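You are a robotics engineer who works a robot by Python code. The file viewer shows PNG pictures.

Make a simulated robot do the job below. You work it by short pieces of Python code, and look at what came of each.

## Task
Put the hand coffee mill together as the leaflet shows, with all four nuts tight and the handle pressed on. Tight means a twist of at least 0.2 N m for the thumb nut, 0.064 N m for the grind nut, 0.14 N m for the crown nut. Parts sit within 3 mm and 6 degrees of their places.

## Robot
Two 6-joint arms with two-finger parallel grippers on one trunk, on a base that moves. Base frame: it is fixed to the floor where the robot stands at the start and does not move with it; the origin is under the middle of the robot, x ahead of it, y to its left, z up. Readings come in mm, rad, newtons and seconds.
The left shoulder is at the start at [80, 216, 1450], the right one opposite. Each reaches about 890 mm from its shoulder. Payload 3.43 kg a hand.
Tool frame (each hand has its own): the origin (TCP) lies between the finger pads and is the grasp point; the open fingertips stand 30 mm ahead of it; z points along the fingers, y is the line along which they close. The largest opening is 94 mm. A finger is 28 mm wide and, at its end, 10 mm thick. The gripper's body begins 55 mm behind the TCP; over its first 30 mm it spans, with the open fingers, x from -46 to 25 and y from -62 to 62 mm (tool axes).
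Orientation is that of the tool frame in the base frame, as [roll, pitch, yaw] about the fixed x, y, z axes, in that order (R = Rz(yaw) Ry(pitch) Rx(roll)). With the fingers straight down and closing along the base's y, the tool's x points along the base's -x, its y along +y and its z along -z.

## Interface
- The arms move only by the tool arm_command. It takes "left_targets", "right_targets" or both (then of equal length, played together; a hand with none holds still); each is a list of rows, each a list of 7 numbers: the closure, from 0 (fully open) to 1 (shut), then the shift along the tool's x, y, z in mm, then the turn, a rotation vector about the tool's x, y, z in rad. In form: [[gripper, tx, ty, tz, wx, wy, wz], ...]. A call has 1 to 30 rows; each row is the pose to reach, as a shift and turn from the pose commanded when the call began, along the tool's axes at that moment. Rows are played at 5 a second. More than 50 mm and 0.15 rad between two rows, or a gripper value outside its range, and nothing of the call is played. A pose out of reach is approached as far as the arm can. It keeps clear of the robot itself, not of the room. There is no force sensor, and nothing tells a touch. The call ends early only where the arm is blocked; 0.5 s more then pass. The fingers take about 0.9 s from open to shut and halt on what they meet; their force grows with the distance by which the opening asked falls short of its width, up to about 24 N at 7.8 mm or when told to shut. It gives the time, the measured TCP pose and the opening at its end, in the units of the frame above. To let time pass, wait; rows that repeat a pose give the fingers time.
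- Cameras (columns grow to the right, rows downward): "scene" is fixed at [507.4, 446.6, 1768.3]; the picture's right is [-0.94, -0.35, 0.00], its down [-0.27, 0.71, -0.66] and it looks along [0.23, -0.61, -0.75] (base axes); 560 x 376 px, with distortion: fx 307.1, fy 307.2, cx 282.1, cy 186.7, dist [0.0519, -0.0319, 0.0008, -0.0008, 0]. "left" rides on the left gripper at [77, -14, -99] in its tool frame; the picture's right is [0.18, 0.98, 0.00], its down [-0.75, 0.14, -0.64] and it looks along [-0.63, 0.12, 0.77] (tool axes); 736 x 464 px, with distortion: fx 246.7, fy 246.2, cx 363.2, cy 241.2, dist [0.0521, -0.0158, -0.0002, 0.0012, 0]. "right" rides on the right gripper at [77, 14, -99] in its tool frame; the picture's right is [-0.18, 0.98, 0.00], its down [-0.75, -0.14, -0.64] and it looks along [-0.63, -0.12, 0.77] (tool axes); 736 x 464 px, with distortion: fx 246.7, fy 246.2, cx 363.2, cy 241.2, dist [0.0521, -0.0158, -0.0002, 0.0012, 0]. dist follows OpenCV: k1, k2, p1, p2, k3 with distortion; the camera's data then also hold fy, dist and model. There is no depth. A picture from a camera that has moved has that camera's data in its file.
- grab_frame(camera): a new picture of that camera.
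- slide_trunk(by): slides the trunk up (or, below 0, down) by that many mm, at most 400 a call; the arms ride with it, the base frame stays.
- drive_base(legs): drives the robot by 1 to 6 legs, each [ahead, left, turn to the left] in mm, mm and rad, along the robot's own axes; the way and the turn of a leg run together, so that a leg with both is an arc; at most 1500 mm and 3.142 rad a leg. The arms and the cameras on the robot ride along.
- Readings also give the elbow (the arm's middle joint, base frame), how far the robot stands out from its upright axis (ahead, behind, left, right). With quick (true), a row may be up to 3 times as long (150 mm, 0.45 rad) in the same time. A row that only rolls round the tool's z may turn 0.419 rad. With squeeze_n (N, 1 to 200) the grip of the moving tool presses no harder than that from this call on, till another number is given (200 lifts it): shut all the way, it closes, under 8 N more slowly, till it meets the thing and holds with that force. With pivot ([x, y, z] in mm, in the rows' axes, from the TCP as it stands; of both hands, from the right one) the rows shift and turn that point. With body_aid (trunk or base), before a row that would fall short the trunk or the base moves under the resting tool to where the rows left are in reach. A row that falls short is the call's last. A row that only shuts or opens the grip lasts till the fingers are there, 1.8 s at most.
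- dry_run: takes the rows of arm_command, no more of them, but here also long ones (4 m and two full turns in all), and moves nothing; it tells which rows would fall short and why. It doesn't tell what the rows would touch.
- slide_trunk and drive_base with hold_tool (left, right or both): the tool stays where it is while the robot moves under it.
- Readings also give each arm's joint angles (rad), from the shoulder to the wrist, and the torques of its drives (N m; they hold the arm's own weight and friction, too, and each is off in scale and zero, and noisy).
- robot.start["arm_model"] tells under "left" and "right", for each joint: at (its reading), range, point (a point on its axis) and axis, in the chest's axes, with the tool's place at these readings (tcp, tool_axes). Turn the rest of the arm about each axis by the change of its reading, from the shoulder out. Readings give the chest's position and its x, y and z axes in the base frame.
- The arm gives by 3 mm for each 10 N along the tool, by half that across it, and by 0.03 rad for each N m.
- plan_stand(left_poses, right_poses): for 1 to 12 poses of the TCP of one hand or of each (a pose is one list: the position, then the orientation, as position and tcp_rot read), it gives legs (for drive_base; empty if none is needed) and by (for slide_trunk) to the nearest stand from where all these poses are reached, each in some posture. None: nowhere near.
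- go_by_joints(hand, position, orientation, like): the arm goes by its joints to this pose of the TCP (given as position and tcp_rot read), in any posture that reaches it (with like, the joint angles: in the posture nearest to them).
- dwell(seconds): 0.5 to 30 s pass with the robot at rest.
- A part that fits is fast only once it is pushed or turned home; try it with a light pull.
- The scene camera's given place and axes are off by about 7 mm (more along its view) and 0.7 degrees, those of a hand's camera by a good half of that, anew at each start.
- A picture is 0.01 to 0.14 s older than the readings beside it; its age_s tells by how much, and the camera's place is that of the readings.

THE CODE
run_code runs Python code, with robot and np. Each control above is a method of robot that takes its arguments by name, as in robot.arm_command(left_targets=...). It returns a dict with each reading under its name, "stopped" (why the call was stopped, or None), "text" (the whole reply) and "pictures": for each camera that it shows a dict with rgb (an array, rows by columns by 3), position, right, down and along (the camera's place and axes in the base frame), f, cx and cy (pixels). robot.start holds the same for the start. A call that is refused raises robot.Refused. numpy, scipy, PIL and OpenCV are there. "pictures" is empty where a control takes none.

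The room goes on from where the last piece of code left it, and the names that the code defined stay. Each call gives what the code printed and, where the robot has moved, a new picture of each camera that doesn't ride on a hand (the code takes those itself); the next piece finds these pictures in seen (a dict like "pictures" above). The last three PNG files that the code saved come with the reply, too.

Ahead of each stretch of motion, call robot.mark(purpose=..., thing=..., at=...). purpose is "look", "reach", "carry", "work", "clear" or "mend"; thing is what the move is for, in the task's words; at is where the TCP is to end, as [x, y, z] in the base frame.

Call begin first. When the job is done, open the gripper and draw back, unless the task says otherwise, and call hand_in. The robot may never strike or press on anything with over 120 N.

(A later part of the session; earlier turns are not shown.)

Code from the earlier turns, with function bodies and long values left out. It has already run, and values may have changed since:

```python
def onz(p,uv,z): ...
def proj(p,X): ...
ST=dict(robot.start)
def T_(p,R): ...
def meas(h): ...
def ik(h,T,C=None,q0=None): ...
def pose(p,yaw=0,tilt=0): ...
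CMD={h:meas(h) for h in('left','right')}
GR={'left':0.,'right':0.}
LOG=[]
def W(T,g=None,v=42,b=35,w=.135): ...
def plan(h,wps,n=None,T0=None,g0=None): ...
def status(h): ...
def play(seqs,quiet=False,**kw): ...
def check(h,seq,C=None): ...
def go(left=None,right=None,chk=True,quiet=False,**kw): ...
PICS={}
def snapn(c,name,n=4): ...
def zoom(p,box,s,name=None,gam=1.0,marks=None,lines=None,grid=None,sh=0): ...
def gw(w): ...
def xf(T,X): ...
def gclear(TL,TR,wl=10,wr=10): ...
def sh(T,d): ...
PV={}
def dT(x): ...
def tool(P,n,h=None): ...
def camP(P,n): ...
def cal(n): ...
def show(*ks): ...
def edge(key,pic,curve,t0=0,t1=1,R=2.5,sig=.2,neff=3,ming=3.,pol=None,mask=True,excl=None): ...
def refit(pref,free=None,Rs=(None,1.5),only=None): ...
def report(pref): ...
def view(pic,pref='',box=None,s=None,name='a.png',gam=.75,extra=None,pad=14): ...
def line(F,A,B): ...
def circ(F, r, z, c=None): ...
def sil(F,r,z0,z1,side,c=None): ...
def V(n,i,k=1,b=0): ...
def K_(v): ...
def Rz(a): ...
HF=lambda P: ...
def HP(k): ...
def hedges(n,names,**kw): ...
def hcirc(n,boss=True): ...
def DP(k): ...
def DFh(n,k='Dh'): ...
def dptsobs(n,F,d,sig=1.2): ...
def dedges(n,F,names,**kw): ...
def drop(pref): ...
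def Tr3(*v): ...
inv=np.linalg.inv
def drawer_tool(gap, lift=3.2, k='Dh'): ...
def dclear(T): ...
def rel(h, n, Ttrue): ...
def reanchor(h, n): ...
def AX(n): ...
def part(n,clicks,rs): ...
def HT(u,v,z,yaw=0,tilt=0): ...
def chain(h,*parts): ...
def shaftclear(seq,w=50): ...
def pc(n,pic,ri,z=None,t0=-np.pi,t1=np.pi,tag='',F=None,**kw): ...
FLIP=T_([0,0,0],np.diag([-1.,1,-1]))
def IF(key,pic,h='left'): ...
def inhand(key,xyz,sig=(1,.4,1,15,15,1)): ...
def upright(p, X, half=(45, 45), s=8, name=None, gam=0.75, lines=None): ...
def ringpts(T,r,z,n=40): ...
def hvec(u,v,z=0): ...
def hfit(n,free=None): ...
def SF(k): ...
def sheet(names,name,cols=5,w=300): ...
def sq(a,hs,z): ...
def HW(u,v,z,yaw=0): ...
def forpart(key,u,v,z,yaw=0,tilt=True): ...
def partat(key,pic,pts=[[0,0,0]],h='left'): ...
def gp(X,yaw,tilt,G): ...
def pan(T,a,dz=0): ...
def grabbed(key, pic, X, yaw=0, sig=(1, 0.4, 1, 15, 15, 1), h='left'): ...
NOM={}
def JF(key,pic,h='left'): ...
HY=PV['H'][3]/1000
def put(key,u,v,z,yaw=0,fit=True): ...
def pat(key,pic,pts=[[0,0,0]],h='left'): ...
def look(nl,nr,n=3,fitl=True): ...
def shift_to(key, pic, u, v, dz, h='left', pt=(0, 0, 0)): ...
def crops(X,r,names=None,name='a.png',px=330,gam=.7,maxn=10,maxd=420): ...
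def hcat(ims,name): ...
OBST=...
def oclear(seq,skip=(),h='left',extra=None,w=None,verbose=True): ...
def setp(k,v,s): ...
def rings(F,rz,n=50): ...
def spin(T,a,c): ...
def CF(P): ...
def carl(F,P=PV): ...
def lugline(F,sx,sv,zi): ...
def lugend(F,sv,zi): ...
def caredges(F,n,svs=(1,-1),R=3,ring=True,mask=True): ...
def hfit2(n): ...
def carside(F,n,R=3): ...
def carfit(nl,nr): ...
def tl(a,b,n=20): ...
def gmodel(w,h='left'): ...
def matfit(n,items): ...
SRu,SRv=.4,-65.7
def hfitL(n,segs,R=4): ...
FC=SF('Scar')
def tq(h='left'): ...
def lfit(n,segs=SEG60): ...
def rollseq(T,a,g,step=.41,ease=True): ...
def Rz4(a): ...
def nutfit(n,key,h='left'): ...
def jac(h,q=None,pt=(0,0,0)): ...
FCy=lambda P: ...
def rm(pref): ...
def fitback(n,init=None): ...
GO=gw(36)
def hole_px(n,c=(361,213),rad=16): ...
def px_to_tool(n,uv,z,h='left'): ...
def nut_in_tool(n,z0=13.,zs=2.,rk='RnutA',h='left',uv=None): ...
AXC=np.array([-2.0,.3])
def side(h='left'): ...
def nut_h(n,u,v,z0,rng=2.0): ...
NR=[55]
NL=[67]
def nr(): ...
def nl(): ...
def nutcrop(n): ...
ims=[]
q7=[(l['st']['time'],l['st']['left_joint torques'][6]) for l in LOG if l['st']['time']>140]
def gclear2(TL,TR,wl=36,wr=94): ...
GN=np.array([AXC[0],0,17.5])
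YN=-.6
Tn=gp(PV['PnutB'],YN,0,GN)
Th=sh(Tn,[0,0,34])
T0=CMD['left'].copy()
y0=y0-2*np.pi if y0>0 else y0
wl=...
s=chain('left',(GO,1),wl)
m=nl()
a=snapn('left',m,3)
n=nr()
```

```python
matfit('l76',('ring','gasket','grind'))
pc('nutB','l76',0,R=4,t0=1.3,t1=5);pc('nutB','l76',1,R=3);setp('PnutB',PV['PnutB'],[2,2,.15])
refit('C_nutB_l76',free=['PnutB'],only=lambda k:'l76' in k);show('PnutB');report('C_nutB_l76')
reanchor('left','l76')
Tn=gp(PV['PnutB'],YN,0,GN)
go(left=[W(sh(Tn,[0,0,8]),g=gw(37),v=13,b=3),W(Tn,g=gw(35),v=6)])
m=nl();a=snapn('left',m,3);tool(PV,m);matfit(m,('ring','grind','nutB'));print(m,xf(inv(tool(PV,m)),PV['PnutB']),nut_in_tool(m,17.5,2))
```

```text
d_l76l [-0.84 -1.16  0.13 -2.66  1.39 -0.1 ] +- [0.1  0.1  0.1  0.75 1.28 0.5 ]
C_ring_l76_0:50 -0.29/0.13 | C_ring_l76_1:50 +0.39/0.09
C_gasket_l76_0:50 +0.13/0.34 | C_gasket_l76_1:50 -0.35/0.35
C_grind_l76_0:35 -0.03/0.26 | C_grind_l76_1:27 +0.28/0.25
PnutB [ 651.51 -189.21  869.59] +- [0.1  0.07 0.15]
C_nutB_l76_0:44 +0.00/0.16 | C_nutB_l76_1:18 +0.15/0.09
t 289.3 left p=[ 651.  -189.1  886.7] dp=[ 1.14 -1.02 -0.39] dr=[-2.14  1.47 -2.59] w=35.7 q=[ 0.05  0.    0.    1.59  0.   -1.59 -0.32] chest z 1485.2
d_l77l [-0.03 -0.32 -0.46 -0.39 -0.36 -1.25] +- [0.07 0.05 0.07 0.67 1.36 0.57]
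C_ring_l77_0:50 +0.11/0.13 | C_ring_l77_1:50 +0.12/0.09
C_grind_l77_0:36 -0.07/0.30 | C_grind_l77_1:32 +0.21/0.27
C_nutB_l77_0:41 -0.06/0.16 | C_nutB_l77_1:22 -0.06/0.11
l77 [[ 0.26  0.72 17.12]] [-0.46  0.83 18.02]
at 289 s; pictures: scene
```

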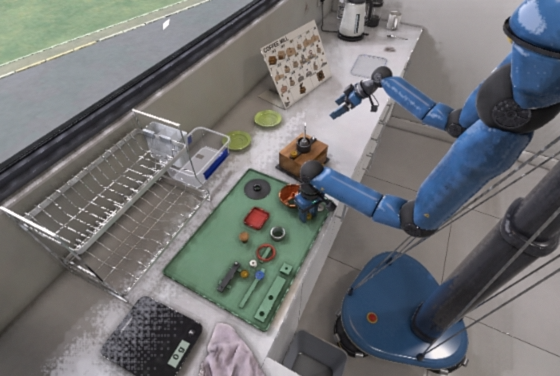

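```python
reanchor('left','l77');T1=CMD['left']@Tr3(1.4,.5,0)
play({'left':[(T1,GR['left'])]*2+[(T1,1.0)]})
m=nl();a=snapn('left',m,3);tool(PV,m);Nt=nut_in_tool(m,18,1.0);print(m,Nt)
grabbed('InB',m,xf(tool(PV,m),Nt)[0],YN,sig=(.5,.3,.7,8,8,1));NOM['InB']=T_(Nt,np.eye(3))@FLIP
OBST.pop('nutB');y0=.615-HY
wl=[W(sh(CMD['left'],[-5,0,45]),v=14,b=20),W(put('InB',-105,95,70,y0-.75),b=60),W(put('InB',-60,-60,72,y0-.15),b=40),W(put('InB',SRu,SRv,60,y0),b=8,v=25),W(put('InB',SRu,SRv,46,y0),v=7)]
s=plan('left',wl);print(len(s),check('left',s));oclear(s,w=25.5,extra=np.array([[0,0,36.]]));print(min(gclear2(T,CMD['right']) for T,g in s))
assert check('left',s)[0]<1 and oclear(s,w=25.5,verbose=False)>4
robot.mark(purpose='carry',thing='second thumb nut',at=[float(x) for x in put('InB',SRu,SRv,30,y0)[:3,3]])
go(left=wl)
ml,mr=nl(),nr();a,b=look(ml,mr,4);hfit(mr);print(ml,mr,PV['d_'+mr+'r'])
zoom(a,(0,0,736,464),1.6,'a.png',gam=.7)
upright(cal(mr),xf(HF(PV),[SRu,SRv,28])[0],(30,30),14,'b.png')
```

```text
t 290.5 left p=[ 650.4 -188.4  887.4] dp=[-0.09  0.31  0.69] dr=[ 0.61 -0.76 -0.75] w=24.7 q=[ 0.06 -0.01  0.    1.6   0.   -1.59 -0.32] chest z 1485.2
l78 [-3.01 -0.03 18.04]
17 (np.float64(3.763397549678684e-11), 0, array([-0.45,  0.79,  0.  ,  0.73,  0.  , -1.52,  1.4 ]))
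17 rows {'studR': (3.9, 16), 'shaft': (15.3, 16), 'mcar': (15.5, 16), 'grind': (22.3, 0), 'hopper': (22.9, 3)}
41.66748018968971
t 294.5 left p=[ 732.5 -515.5 1000. ] dp=[ 0.49 -0.47  1.06] dr=[-3.65 -6.26  0.58] w=24.7 q=[-0.45  0.78  0.    0.75  0.   -1.53  1.41] chest z 1485.2
l79 r63 [-0.21  0.63 -0.25 -0.63 -0.1   0.06]
at 294 s; pictures: scene, a.png, b.png
```

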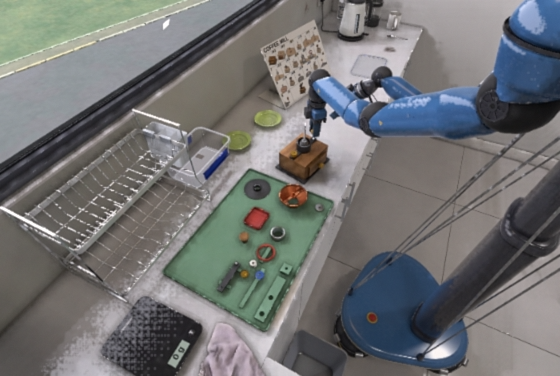

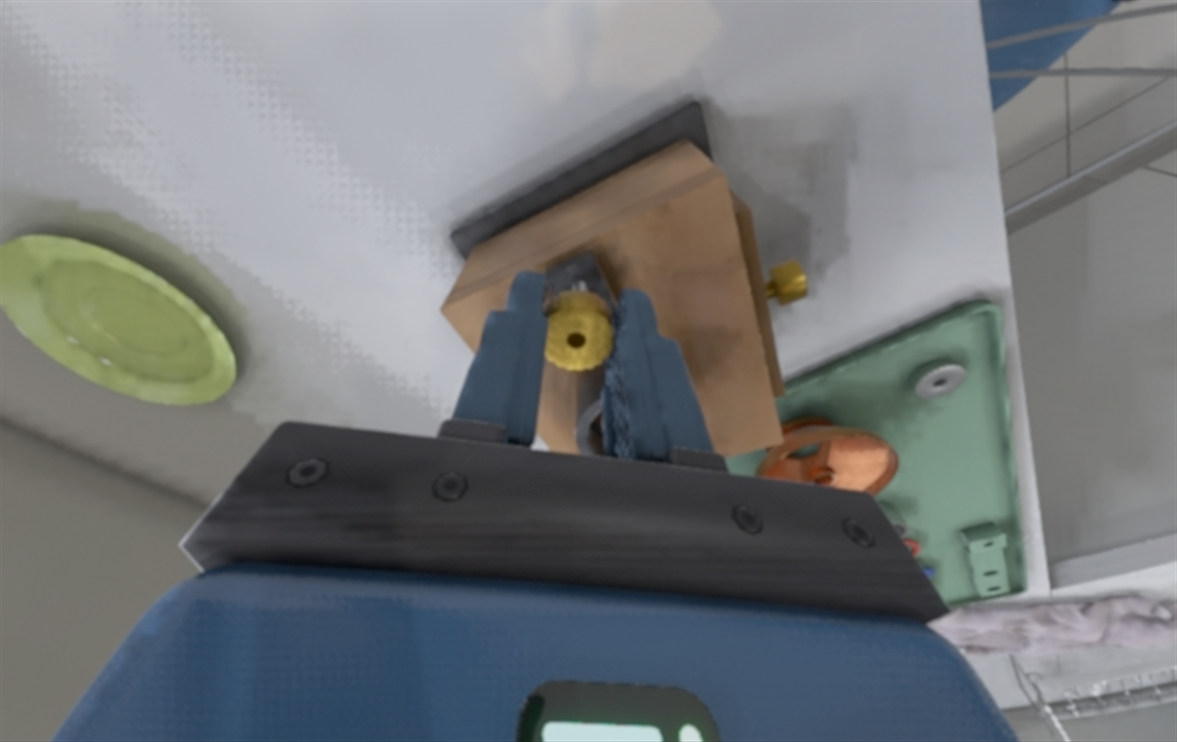

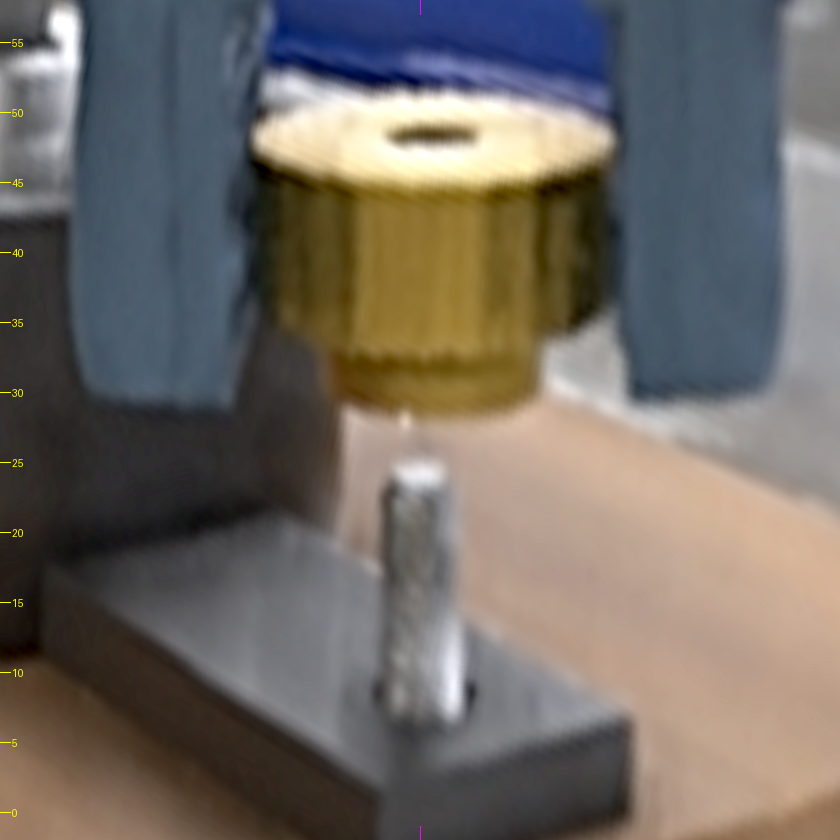

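```python
F=JF('InB',ml)
for i,(a_,b_,t0,t1) in enumerate([('FR','FL',.55,.97),('BR','BL',.03,.3),('FL','BL',.03,.25)]): edge(f'He_{ml}_{i}',ml,line(HF,HP(a_),HP(b_)),t0,t1,R=4)
edge(f'He_{ml}_v1',ml,line(HF,HP('BR'),HP('br')),.1,.9,R=4);edge(f'He_{ml}_v2',ml,line(HF,HP('FR'),HP('fr')),.1,.9,R=4);edge(f'He_{ml}_b',ml,line(HF,HP('br'),HP('fr')),.1,.9,R=4)
edge(f'He_{ml}_lug',ml,lugline(FCy,-1,-1,5),.55,1,R=3)
def nutside(n,F):
    edge(f'Ns_{n}_h',n,circ(F,V('RnutA',1),K_(0)),-np.pi,np.pi,R=2.5,mask=False);edge(f'Ns_{n}_t',n,circ(F,V('RnutA',0),K_(0)),-1.2,1.2,R=3,mask=False)
    for sd in(1,-1): edge(f'Ns_{n}_b{sd}',n,sil(F,V('Nboss',0),K_(-15.3),K_(-17.5),sd),R=3,mask=False)
setp('Nboss',[7.8],[1]);refit('He_'+ml,free=['d_'+ml+'l']);report('He_'+ml)
pc('nutB',ml,0,F=F,R=3,mask=False,t0=1.7,t1=4.6);pc('nutB',ml,1,F=F,R=2.5,mask=False);nutside(mr,F)
refit(('He_'+ml,'Ns_'+mr,'C_nutB_'+ml),free=['InB','Nboss','d_'+ml+'l','d_'+mr+'r'],Rs=(None,2,1.5));show('InB','Nboss','d_'+ml+'l');report('Ns_'+mr);report('He_'+ml);pat('InB',ml,[[0,0,0],[0,0,-18]])
C=camP(PV,ml);t=np.linspace(0,6.2,20)
view(ml,'',name='a.png',extra=[circ(SF('SR'),K_(2.9),K_(-16))(PV,C,t),circ(SF('SR'),K_(2.9),K_(-8))(PV,C,t)]);view(mr,'Ns_',name='b.png')
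```

```text
He_l79_0:35 +0.02/0.14 | He_l79_1:6 +0.34/0.04 | He_l79_2:9 +0.25/0.12 | He_l79_v1:22 -0.06/0.18 | He_l79_v2:18 +0.19/0.28 | He_l79_b:50 +0.29/0.14 | He_l79_lug:15 -1.61/1.05
InB [-1.02 -0.29  1.53  7.93  2.76 -0.  ] +- [0.19 0.07 0.25 4.49 5.97 1.  ]
Nboss [7.99] +- [0.05]
d_l79l [ 0.56  0.88 -0.89  0.58  0.28  1.94] +- [0.14 0.13 0.19 1.12 1.24 0.9 ]
Ns_r63_h:16 +0.12/0.59 | Ns_r63_t:32 +0.00/0.19 | Ns_r63_b1:6 -0.00/0.08 | Ns_r63_b-1:6 -0.07/0.17
He_l79_0:35 +0.12/0.15 | He_l79_1:6 +0.22/0.04 | He_l79_2:9 +0.51/0.12 | He_l79_v1:23 -0.08/0.37 | He_l79_v2:17 +0.06/0.28 | He_l79_b:50 +0.21/0.12 | He_l79_lug:9 +0.46/0.10
InB l79 [[0.37, -66.89, 48.23], [0.36, -66.91, 30.23]] tilt [0. 1.] yaw 0.941
at 294 s; pictures: a.png, b.png
```

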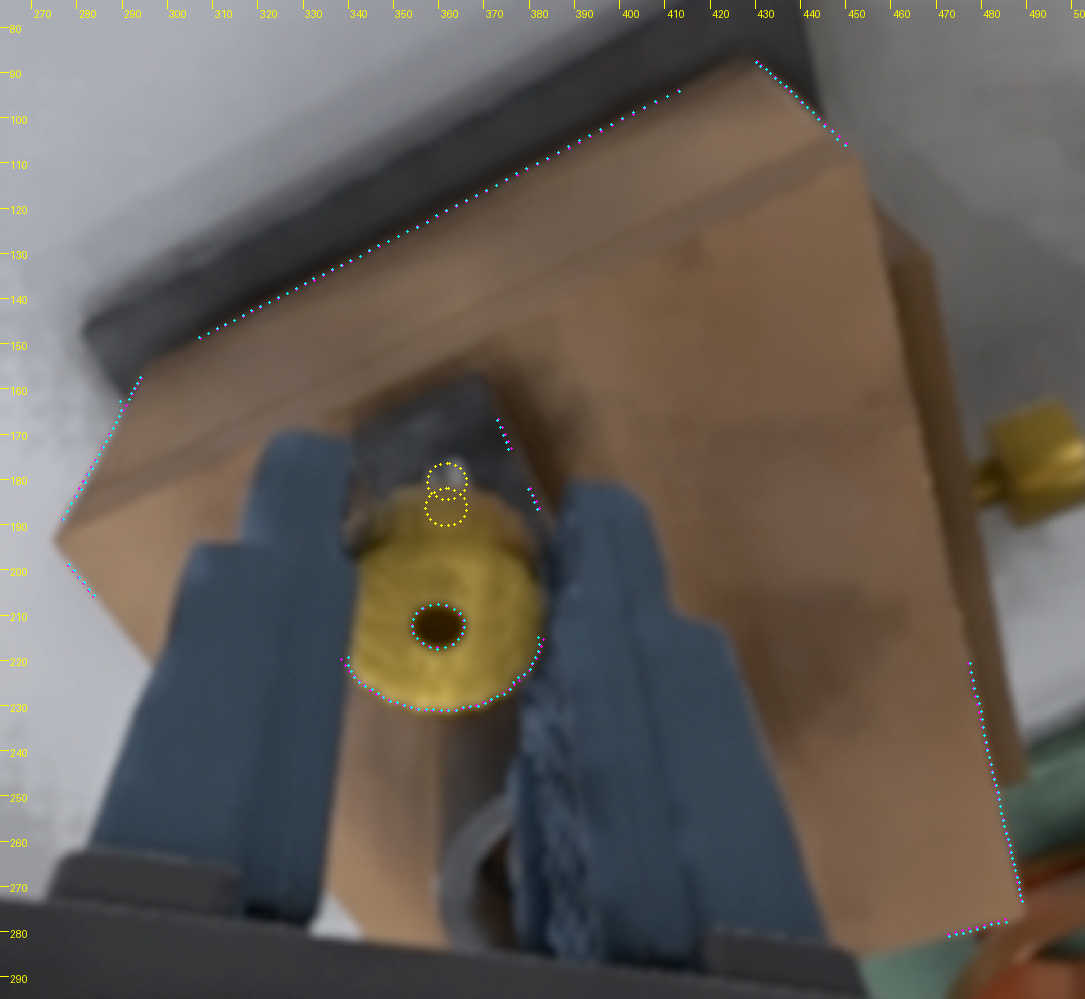

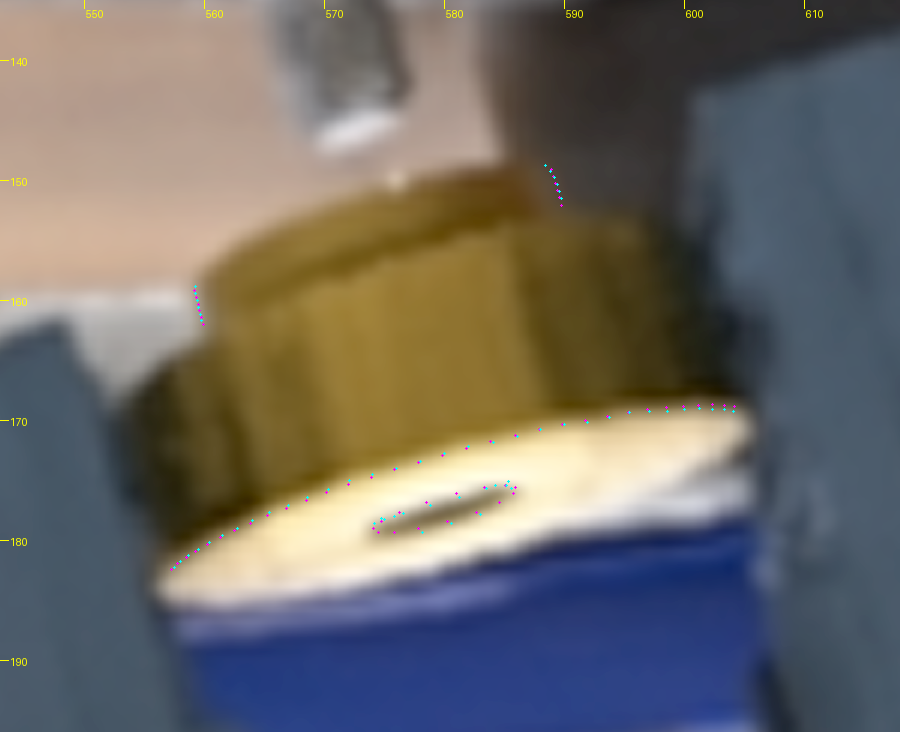

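```python
reanchor('left',ml)
T1=shift_to('InB',ml,.35,-65.8,-2,pt=(0,0,-18))
robot.mark(purpose='work',thing='second thumb nut',at=[float(x) for x in T1[:3,3]-[0,0,20]])
go(left=[W(T1,v=2,b=1),W(sh(T1,[0,0,-8.5]),v=3)]);lag=meas('left')[2,3]-CMD['left'][2,3];print(lag,tq())
if lag<3:
    go(left=[W(sh(T1,[0,0,-18]),v=3.5)]);print(tq())
ml,mr=nl(),nr();a,b=look(ml,mr,3);hfit(mr);print(ml,mr,PV['d_'+mr+'r'],nut_h(mr,SRu,SRv,30.5,3),nut_in_tool(ml,17,2),ST["left joints allow a turn about the tool's z of"])
upright(cal(mr),xf(HF(PV),[SRu,SRv,22])[0],(30,22),14,'b.png')
```

```text
t 295.9 left p=[ 732.  -513.7  989.4] dp=[-0.51  0.46  0.26] dr=[1.24 1.35 1.71] w=24.7 q=[-0.45  0.78  0.    0.73  0.   -1.5   1.4 ] chest z 1485.2
0.26490688962837794 [ 1.71 20.22 -0.19  7.47  0.14  0.12 -0.09]
t 297.0 left p=[ 731.4 -514.4  981. ] dp=[-1.11 -0.24  1.36] dr=[1.82 0.54 1.71] w=24.7 q=[-0.45  0.79  0.    0.68  0.   -1.46  1.4 ] chest z 1485.2
[ 1.47 18.23 -0.38  8.07  0.17 -0.47 -0.03]
l80 r64 [-0.09  0.46 -0.18 -0.82 -0.76  0.2 ] 29.95 [-2.61 -0.21 17.54] [4.363, -1.571]
at 297 s; pictures: scene, b.png
```

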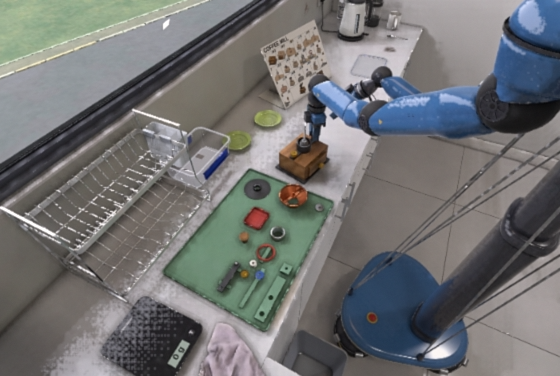

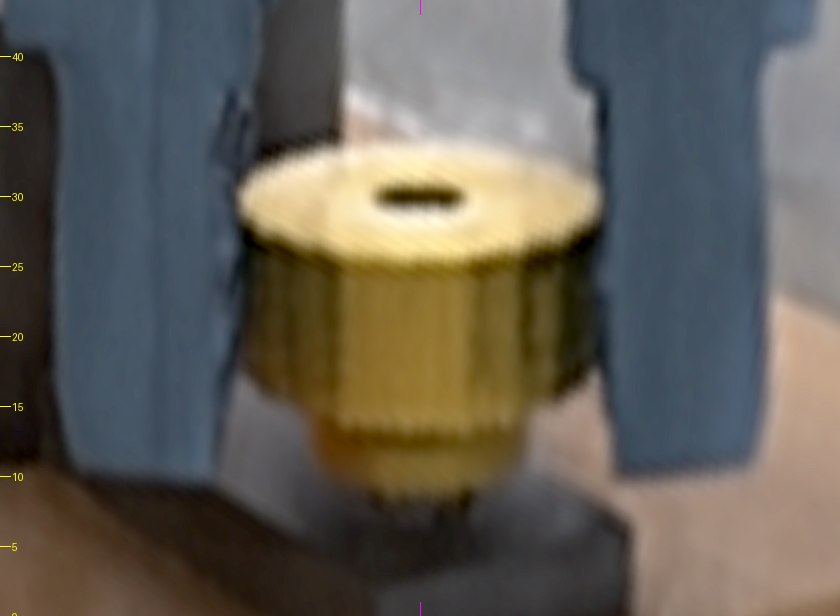

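```python
T1=CMD['left']@Tr3(0,0,.8)
play({'left':[(T1,1.0)]+rollseq(T1,4.3,1.0)});print(tq(),side())
play({'left':[(CMD['left'],GO)]+rollseq(CMD['left'],-5.8,GO)});print(tq())
ml,mr=nl(),nr();a,b=look(ml,mr,3);hfit(mr);print(ml,mr,PV['d_'+mr+'r'],nut_in_tool(ml,18,2),ST["left joints allow a turn about the tool's z of"])
upright(cal(mr),xf(HF(PV),[SRu,SRv,22])[0],(30,22),14,'b.png')
zoom(a,(0,0,736,464),1.2,'a.png',gam=.7)
```

```text
t 300.0 left p=[ 736.  -514.2  980.1] dp=[ 3.49 -0.03  1.26] dr=[ 3.15  4.22 -2.48] w=24.7 q=[-0.45  0.8   0.    0.66  0.   -1.45 -2.9 ] chest z 1485.3
[ 0.39 18.41  0.31  7.06  0.68 -1.05 -0.11] [ 5.7 -0.3 -5.2]
t 304.3 left p=[ 732.4 -513.3  979.6] dp=[-0.11  0.87  0.76] dr=[ 1.07 -1.24  7.74] w=35.9 q=[-0.45  0.79  0.    0.67 -0.   -1.45  2.91] chest z 1486.1
[ 1.78 19.04 -0.11  8.33  0.25 -0.03 -0.11]
l81 r65 [ 0.16  0.62  0.13 -0.55  0.11 -0.03] [-2.25 -0.99 18.83] [5.76, 0.0]
at 304 s; pictures: scene, b.png, a.png
```

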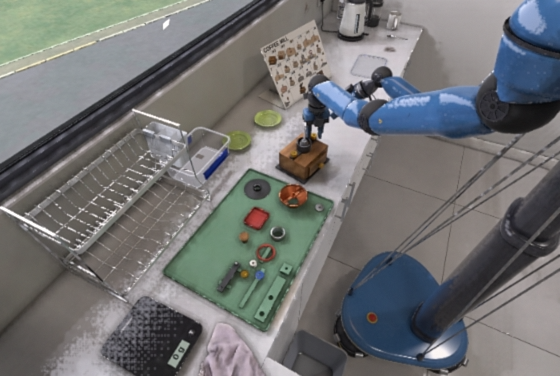

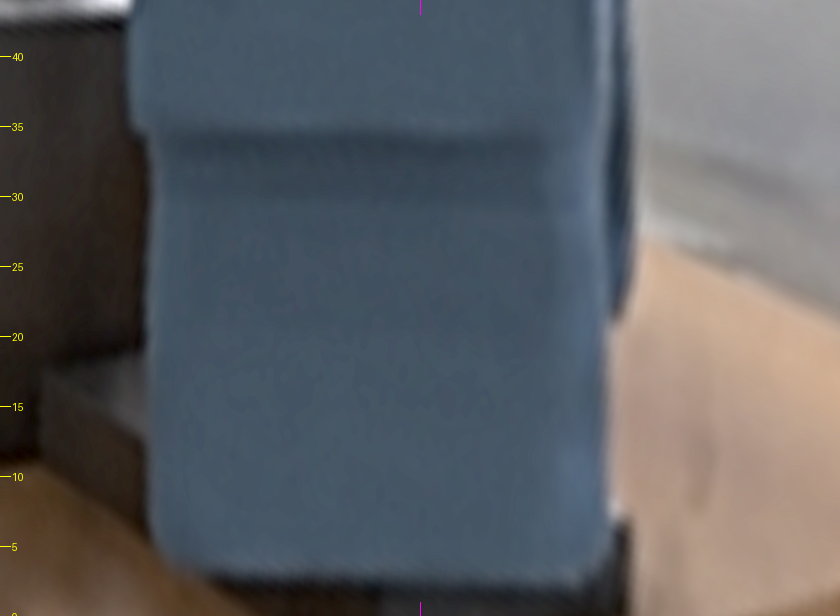

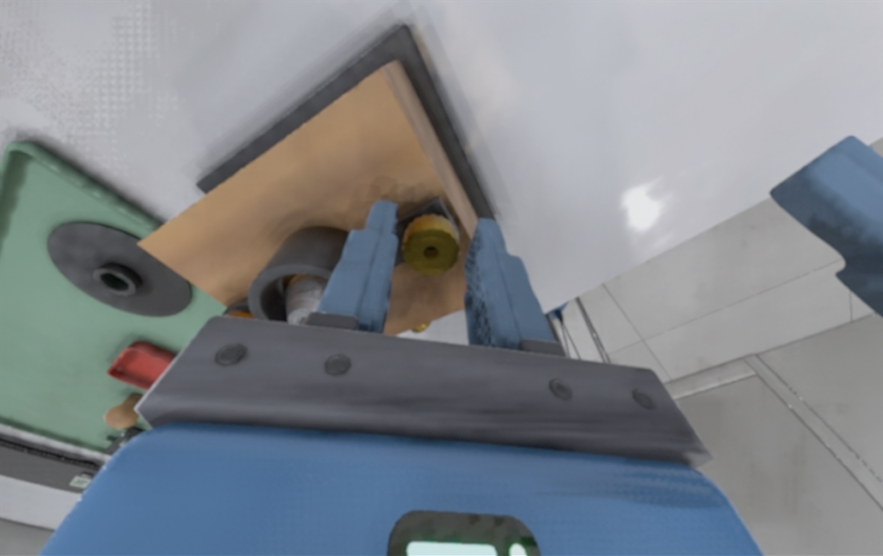

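```python
T1=CMD['left']@Tr3(0,-.8,0);pre=[(T1,GO)]
for k in range(3):
    play({'left':pre+[(T1,1.0)]+rollseq(T1,5.75,1.0)},quiet=True);pre=[];t=tq();print(ST['time'],t,side(),ST['left_width'],status('left'))
    mr=nr();snapn('right',mr,3);tool(PV,mr);hfit(mr);print(mr,PV['d_'+mr+'r'])
    if t[6]<-.27: print('torque');break
    play({'left':[(CMD['left'],GO)]+rollseq(CMD['left'],-5.75,GO)},quiet=True);T1=CMD['left'].copy()
ml=nl();snapn('left',ml,3);tool(PV,ml);print(ml,nut_in_tool(ml,21,2))
hcat([upright(cal(x),xf(HF(PV),[SRu,SRv,20])[0],(20,18),12) for x in (f'r{NR[0]-3}',f'r{NR[0]-2}',mr)],'a.png')
```

```text
308.7 [ 2.89 21.21  0.16  9.9  -0.29  1.14 -0.11] [-4.9  0.2 -2.4] 23.5 left p=[ 732.8 -513.6  979.9] dp=[-0.4   0.15  1.06] dr=[5.6  8.49 1.52] w=23.5 q=[-0.45  0.81  0.    0.63  0.   -1.44 -2.85]
r66 [ 0.07  0.5   0.21 -0.43 -0.25 -0.11]
317.0 [ 2.72 18.75 -0.68  8.21 -0.03 -0.57 -0.12] [ 2.4 -2.3 -4.7] 24.5 left p=[ 733.7 -512.7  979.6] dp=[0.5  1.05 0.76] dr=[ 1.    4.15 -0.49] w=24.5 q=[-0.45  0.79  0.    0.67  0.   -1.45 -2.85]
r67 [-0.61  0.01  0.11  0.14 -0.62  0.49]
326.0 [ 2.66 19.51  0.06  7.91 -0.06 -0.44 -0.16] [ 1.8 -2.1 -4.8] 24.7 left p=[ 732.1 -514.2  980. ] dp=[-1.1  -0.45  1.16] dr=[ 3.78  7.19 -2.48] w=24.7 q=[-0.45  0.8   0.    0.65  0.   -1.45 -2.85]
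r68 [-0.46  0.1   0.1  -0.17 -0.76  0.8 ]
l82 [-2.13  0.69 21.62]
at 330 s; pictures: scene, a.png
```

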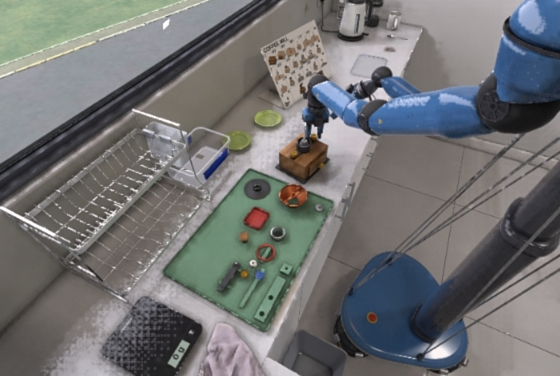

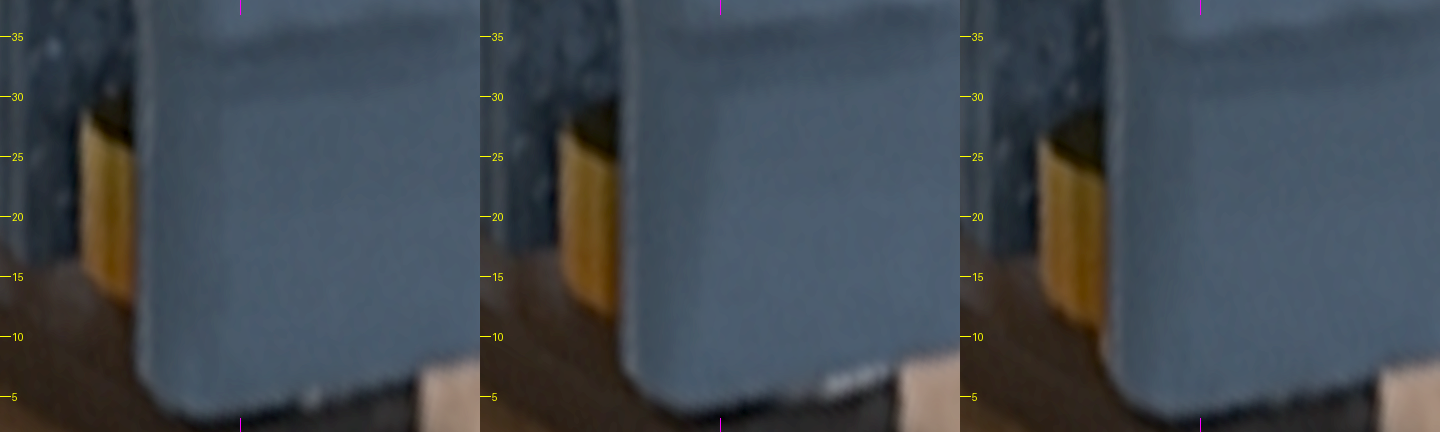

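```python
T1=CMD['left']@Tr3(0,.5,2.0)
play({'left':[(T1,GO),(T1,1.0)]+rollseq(T1,2.45,1.0)},quiet=True);t=tq();print(ST['time'],t[6],ST['left_width'],status('left'))
tot=2.45;hi=0
while tot<5.4:
    play({'left':rollseq(CMD['left'],.41,1.0)},quiet=True);tot+=.41;t=tq();print(round(tot,2),t[6],ST['left_width'],status('left'))
    if t[6]<-.38: hi+=1
    if hi>=2: break
mr=nr();snapn('right',mr,3);tool(PV,mr);hfit(mr);print(mr,PV['d_'+mr+'r'])
upright(cal(mr),xf(HF(PV),[SRu,SRv,20])[0],(25,18),14,'a.png')
```

```text
332.4 -0.2 23.5 left p=[ 732.5 -513.2  978.8] dp=[-0.28  0.82  1.96] dr=[0.4  3.71 1.51] w=23.5 q=[-0.45  0.8   0.    0.65  0.   -1.44  0.45]
2.86 0.0 23.5 left p=[ 732.5 -513.1  978.8] dp=[-0.28  0.92  1.96] dr=[0.07 3.32 5.51] w=23.5 q=[-0.45  0.8   0.    0.65  0.   -1.44  0.04]
3.27 -0.1 23.5 left p=[ 732.6 -513.1  978.8] dp=[-0.18  0.92  1.96] dr=[4.46 4.62 1.53] w=23.5 q=[-0.45  0.8   0.    0.64  0.   -1.44 -0.37]
3.68 -0.14 23.5 left p=[ 732.7 -513.1  978.7] dp=[-0.08  0.92  1.86] dr=[3.04 5.37 7.52] w=23.5 q=[-0.45  0.8   0.    0.65  0.   -1.45 -0.77]
4.09 -0.31 23.5 left p=[ 732.8 -513.1  978.7] dp=[0.02 0.92 1.86] dr=[3.44 7.53 5.52] w=23.5 q=[-0.45  0.8   0.    0.64  0.   -1.44 -1.19]
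4.5 -0.39 23.5 left p=[ 732.9 -513.2  978.7] dp=[0.12 0.82 1.86] dr=[ 2.8   7.07 10.52] w=23.5 q=[-0.45  0.8   0.    0.64  0.   -1.44 -1.59]
4.91 -0.5 23.5 left p=[ 732.9 -513.3  978.7] dp=[0.12 0.72 1.86] dr=[ 5.21  3.58 14.53] w=23.5 q=[-0.45  0.8   0.    0.64  0.   -1.44 -2.  ]
r69 [-0.4   0.04  0.23 -0.09 -0.97  0.57]
at 337 s; pictures: scene, a.png
```

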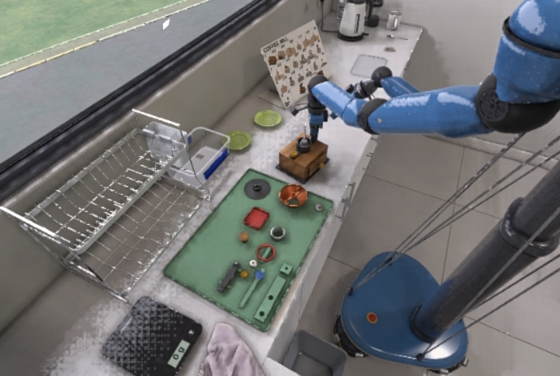

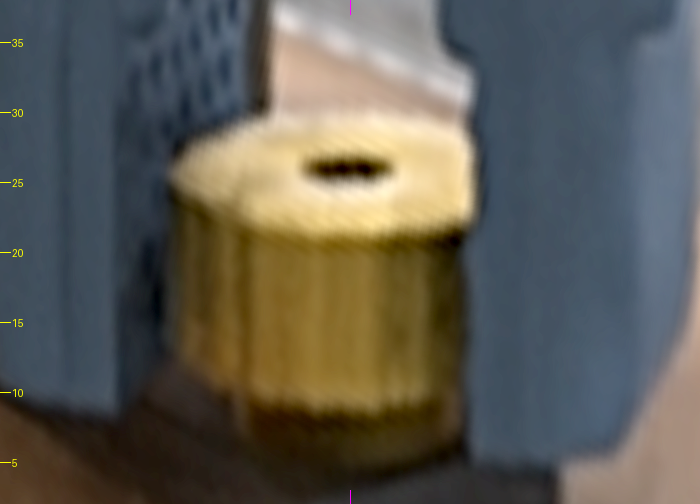

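```python
ims=[]
for n,box,s in (('l60',(190,0,360,165),4.5),('l53',(300,140,425,265),6)):
    F=FC if n=='l60' else (lambda P:JF('Icar','l53')(P))
    L=[proj(cal(n),l) for l in rings(F,((24.3,0),(24.3,-16),(21,-16),(21,-36)),40)]
    ims.append(zoom(PICS[n],box,s,None,gam=.45,lines=L))
hcat(ims,'a.png')
ims=[]
for n in ('l76','l77','l58'):
    L=[proj(cal(n),l) for l in rings(AX('Pring'),((24.1,0),(24.1,-23.5),(18,-23.5)),40)];al=np.vstack(L);w=np.ptp(al,axis=0).max()+12;c=(al.max(0)+al.min(0))/2
    ims.append(zoom(PICS[n],(*(c-w/2),*(c+w/2)),520/w,None,gam=.6,lines=L))
hcat(ims,'b.png')
```

```text
at 337 s; pictures: a.png, b.png
```

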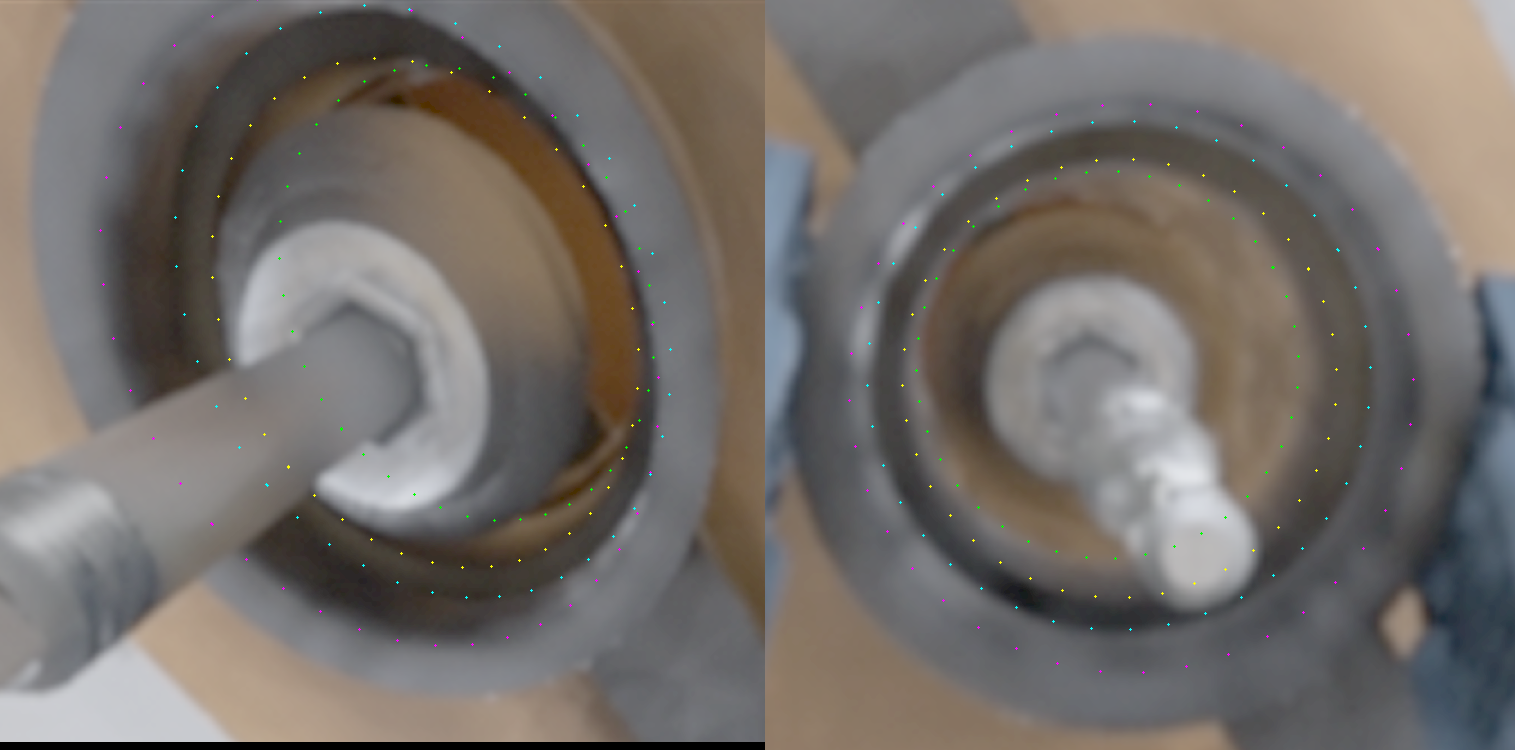

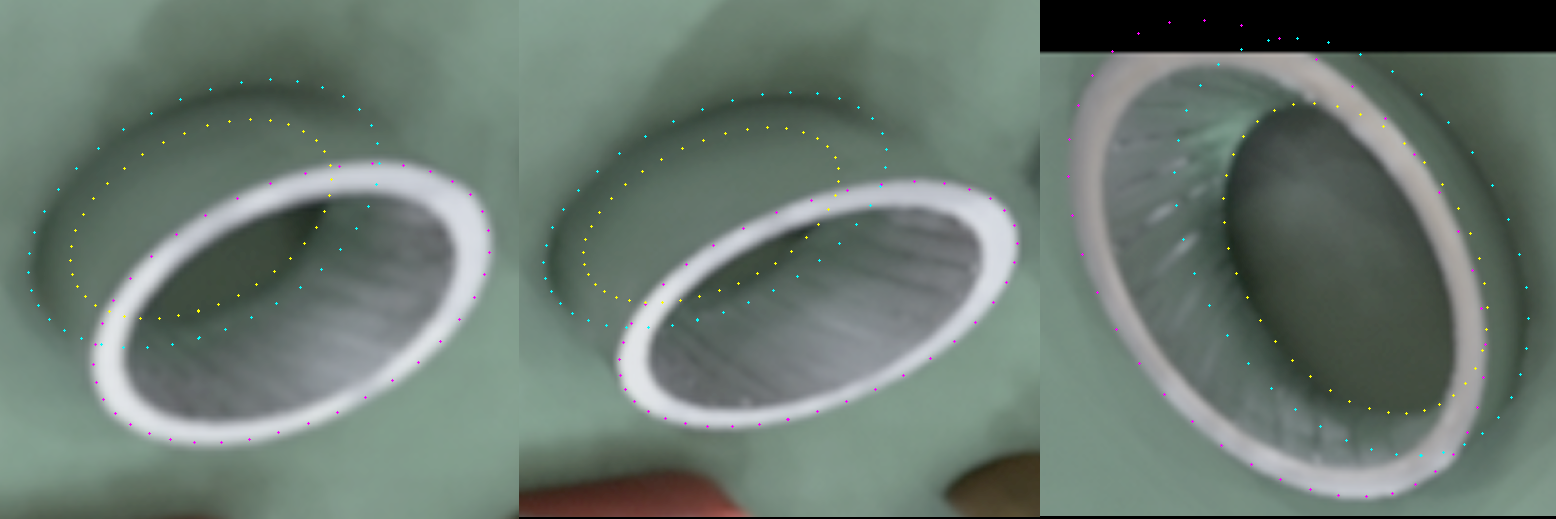

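```python
OBST['nutR']=(*OBST['studR'][:2],13,961);OBST.pop('studR');OBST['ring']=(726.6,-82.1,24.1,875.5)
GR_=np.array([-4.1,0,27.2]);TRn=-.42;YR=-2.5
Tr_=gp(PV['Pring'],YR,TRn,GR_);Th=sh(Tr_,[0,0,27])
T0=CMD['left'].copy()
wl=[W(sh(T0,[0,0,30]),v=20,b=12),W(pose(xf(HF(PV),[-80,-50,0])[0]+[0,0,85],-2.75,-.08),b=40),W(pose([680,-290,990],-2.6,-.3),g=gw(55),b=60),W(sh(Th,[0,-12,22]),g=gw(62),b=20),W(Th,g=gw(62),v=16)]
s=chain('left',(GO,1),wl);print(check('left',s),ik('left',Tr_,q0=[.1,.1,0,1.5,-.3,-1.3,-2.4]));oclear(s);oclear([(Tr_,gw(60))]);print(min(gclear2(T,CMD['right']) for T,g in s))
robot.mark(purpose='reach',thing='ring burr',at=[float(x) for x in Tr_[:3,3]])
assert check('left',s)[0]<1 and oclear(s,verbose=False)>3
play({'left':s})
ml=nl();a=snapn('left',ml,3);tool(PV,ml);mr=nr();snapn('right',mr,4);tool(PV,mr);hfit(mr);print(ml,mr,PV['d_'+mr+'r'],nut_h(mr,SRu,SRv,26.3))
zoom(a,(0,0,736,464),1.6,'a.png',gam=.7,lines=[proj(cal(ml),l) for l in rings(AX('Pring'),((24.1,0),(20.4,0)))])
upright(cal(mr),xf(HF(PV),[1,0,62])[0],(62,78),7,'b.png')
```

```text
(np.float64(1.4519260890754515e-12), 12, array([ 0.2 , -0.03,  0.  ,  1.7 , -0.3 , -1.37, -2.35])) (array([ 0.2 , -0.03,  0.  ,  1.61, -0.3 , -1.29, -2.32]), np.float64(5.086223260562582e-13))
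16 rows {'nutR': (4.6, 0), 'mcar': (6.1, 0), 'housing': (11.7, 0), 'shaft': (15.7, 1), 'ring': (21.9, 15)}
1 rows {'ring': (6.0, 0), 'gasket': (21.1, 0)}
55.70255962034615
t 341.6 left p=[719.5 -85.3 932.2] dp=[-1.22  1.17  3.23] dr=[ 1.71  6.26 -1.32] w=61.9 q=[ 0.21 -0.03  0.    1.71 -0.29 -1.39 -2.36] chest z 1485.8
l83 r70 [-0.32  0.21 -0.07  0.09  0.39  0.32] 26.0
at 342 s; pictures: scene, a.png, b.png
```

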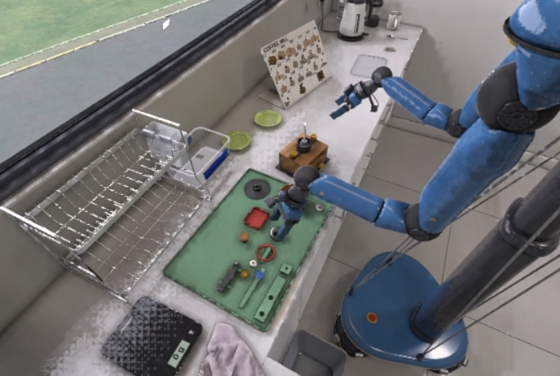

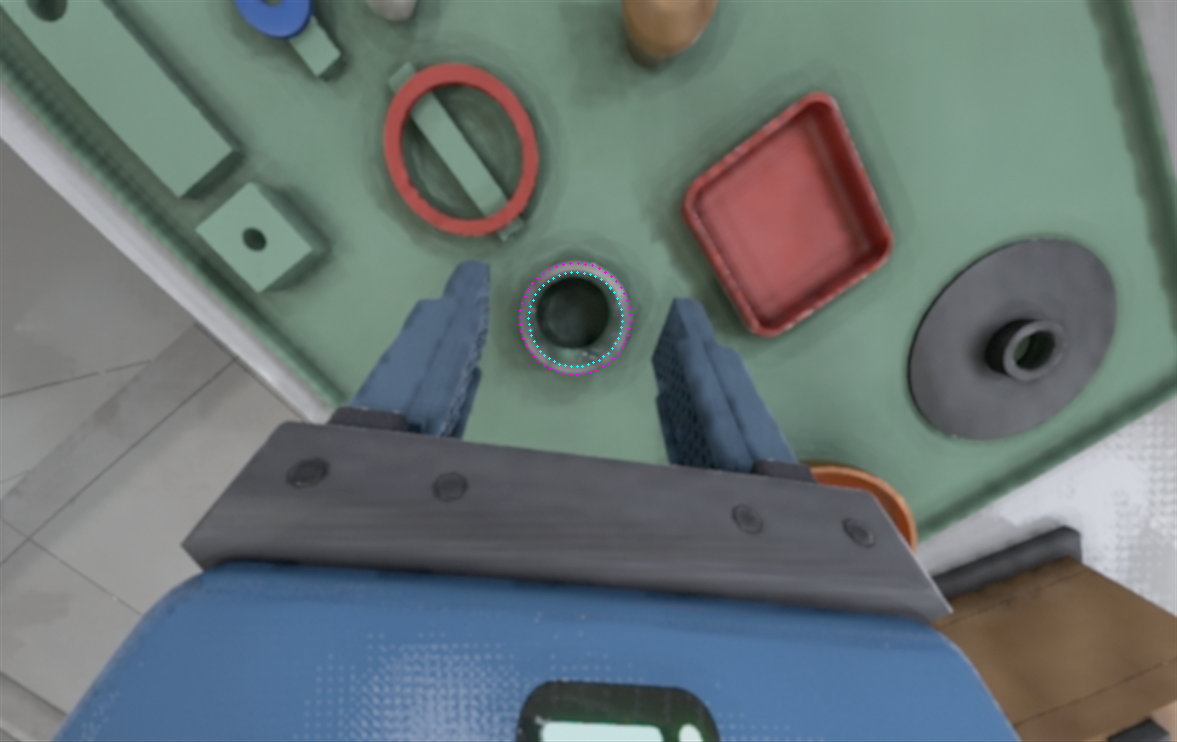

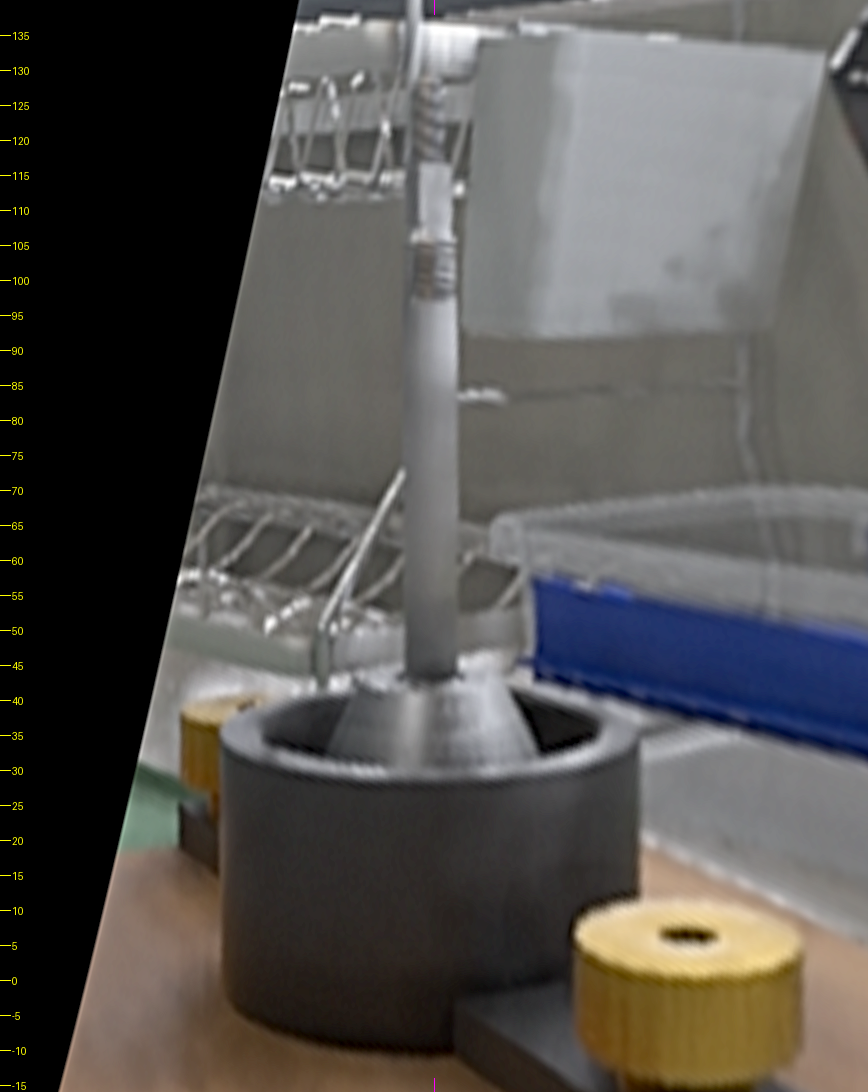

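```python
matfit(ml,('gasket','ring'));reanchor('left',ml)
Tr_=gp(PV['Pring']-[0,0,.7],YR,TRn,GR_)
play({'left':chain('left',[W(sh(Tr_,[0,0,7]),g=gw(60),v=12,b=3),W(Tr_,g=gw(57),v=6)],(1.0,1))})
ml=nl();a=snapn('left',ml,3);tool(PV,ml);matfit(ml,('gasket',))
grabbed('Iring',ml,PV['Pring'],YR,sig=(1,1,.8,15,15,1));F=JF('Iring',ml)
pc('ring',ml,0,F=F,R=3,mask=False);pc('ring',ml,1,F=F,R=3,mask=False);refit('C_ring_'+ml,free=['Iring']);show('Iring');print((NOM['Iring']@dT(PV['Iring']))[:3,3],ST['left_width'])
PV['Iring'][3:]=0;reanchor('left',ml);OBST.pop('ring');yw=-2.65-HY;CU,CV=.8,.3
wl=[W(sh(CMD['left'],[0,0,45]),v=14,b=20),W(put('Iring',-50,170,150,yw+.08),b=70),W(put('Iring',CU,45,165,yw),b=20),W(put('Iring',CU,CV,164,yw),b=8,v=22),W(put('Iring',CU,CV,85,yw),v=22),W(put('Iring',CU,CV,63,yw),v=8)]
s=plan('left',wl);print(len(s),check('left',s));cp=np.vstack(rings(lambda P:NOM['Iring'],((24,0),(24,-23),(18,-23))));oclear(s,w=48,extra=cp)
assert 46<ST['left_width']<49.5 and check('left',s)[0]<1
robot.mark(purpose='carry',thing='ring burr',at=[float(x) for x in put('Iring',CU,CV,44,yw)[:3,3]])
go(left=wl)
ml,mr=nl(),nr();a,b=look(ml,mr,3);hfit(mr);hfit2(ml);pat('Iring',ml);print(ml,mr)
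F=JF('Iring',ml);L=rings(F,((24.1,0),(24.1,-22.5)))
zoom(a,(240,80,480,300),4,'a.png',gam=.7,lines=[proj(cal(ml),L[0])])
upright(cal(mr),xf(HF(PV),[1,0,48])[0],(42,28),14,'b.png',lines=L)
```

```text
d_l83l [-0.48  0.48 -0.69 -0.25  0.06  0.18] +- [0.14 0.11 0.15 1.27 1.38 1.08]
C_gasket_l83_0:50 -0.01/0.13 | C_gasket_l83_1:50 +0.03/0.19
C_ring_l83_0:50 -0.06/0.30 | C_ring_l83_1:50 -0.00/0.35
t 343.7 left p=[721.  -86.8 901.3] dp=[ 0.28 -0.33  0.03] dr=[ 2.97 -1.52  8.06] w=47.6 q=[ 0.2  -0.02  0.    1.6  -0.31 -1.29 -2.31] chest z 1485.8
d_l84l [-0.41  0.35 -0.9   0.09  0.47 -0.09] +- [0.14 0.13 0.22 1.44 1.44 1.47]
C_gasket_l84_0:50 +0.01/0.15 | C_gasket_l84_1:50 +0.06/0.22
Iring [-0.19  0.28  0.46  3.45 -2.72  0.  ] +- [ 0.07  0.09  0.32 13.89 13.84  1.  ]
[-3.92 -0.12 25.7 ] 47.6
23 (np.float64(4.309126217680904e-12), 12, array([-0.5 ,  0.56,  0.  ,  1.16, -0.41, -1.61, -1.85]))
23 rows {'mcar': (4.0, 22), 'shaft': (11.7, 13), 'gasket': (24.9, 0)}
t 348.8 left p=[ 747.7 -455.3 1024.5] dp=[-2.29 -0.87  1.56] dr=[-1.11 -7.07 -2.34] w=47.6 q=[-0.51  0.55  0.    1.18 -0.41 -1.62 -1.85] chest z 1485.8
Iring l85 [[-0.56, -1.21, 64.2]] tilt [-6. -0.] yaw -2.328
l85 r71
at 349 s; pictures: scene, a.png, b.png
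```

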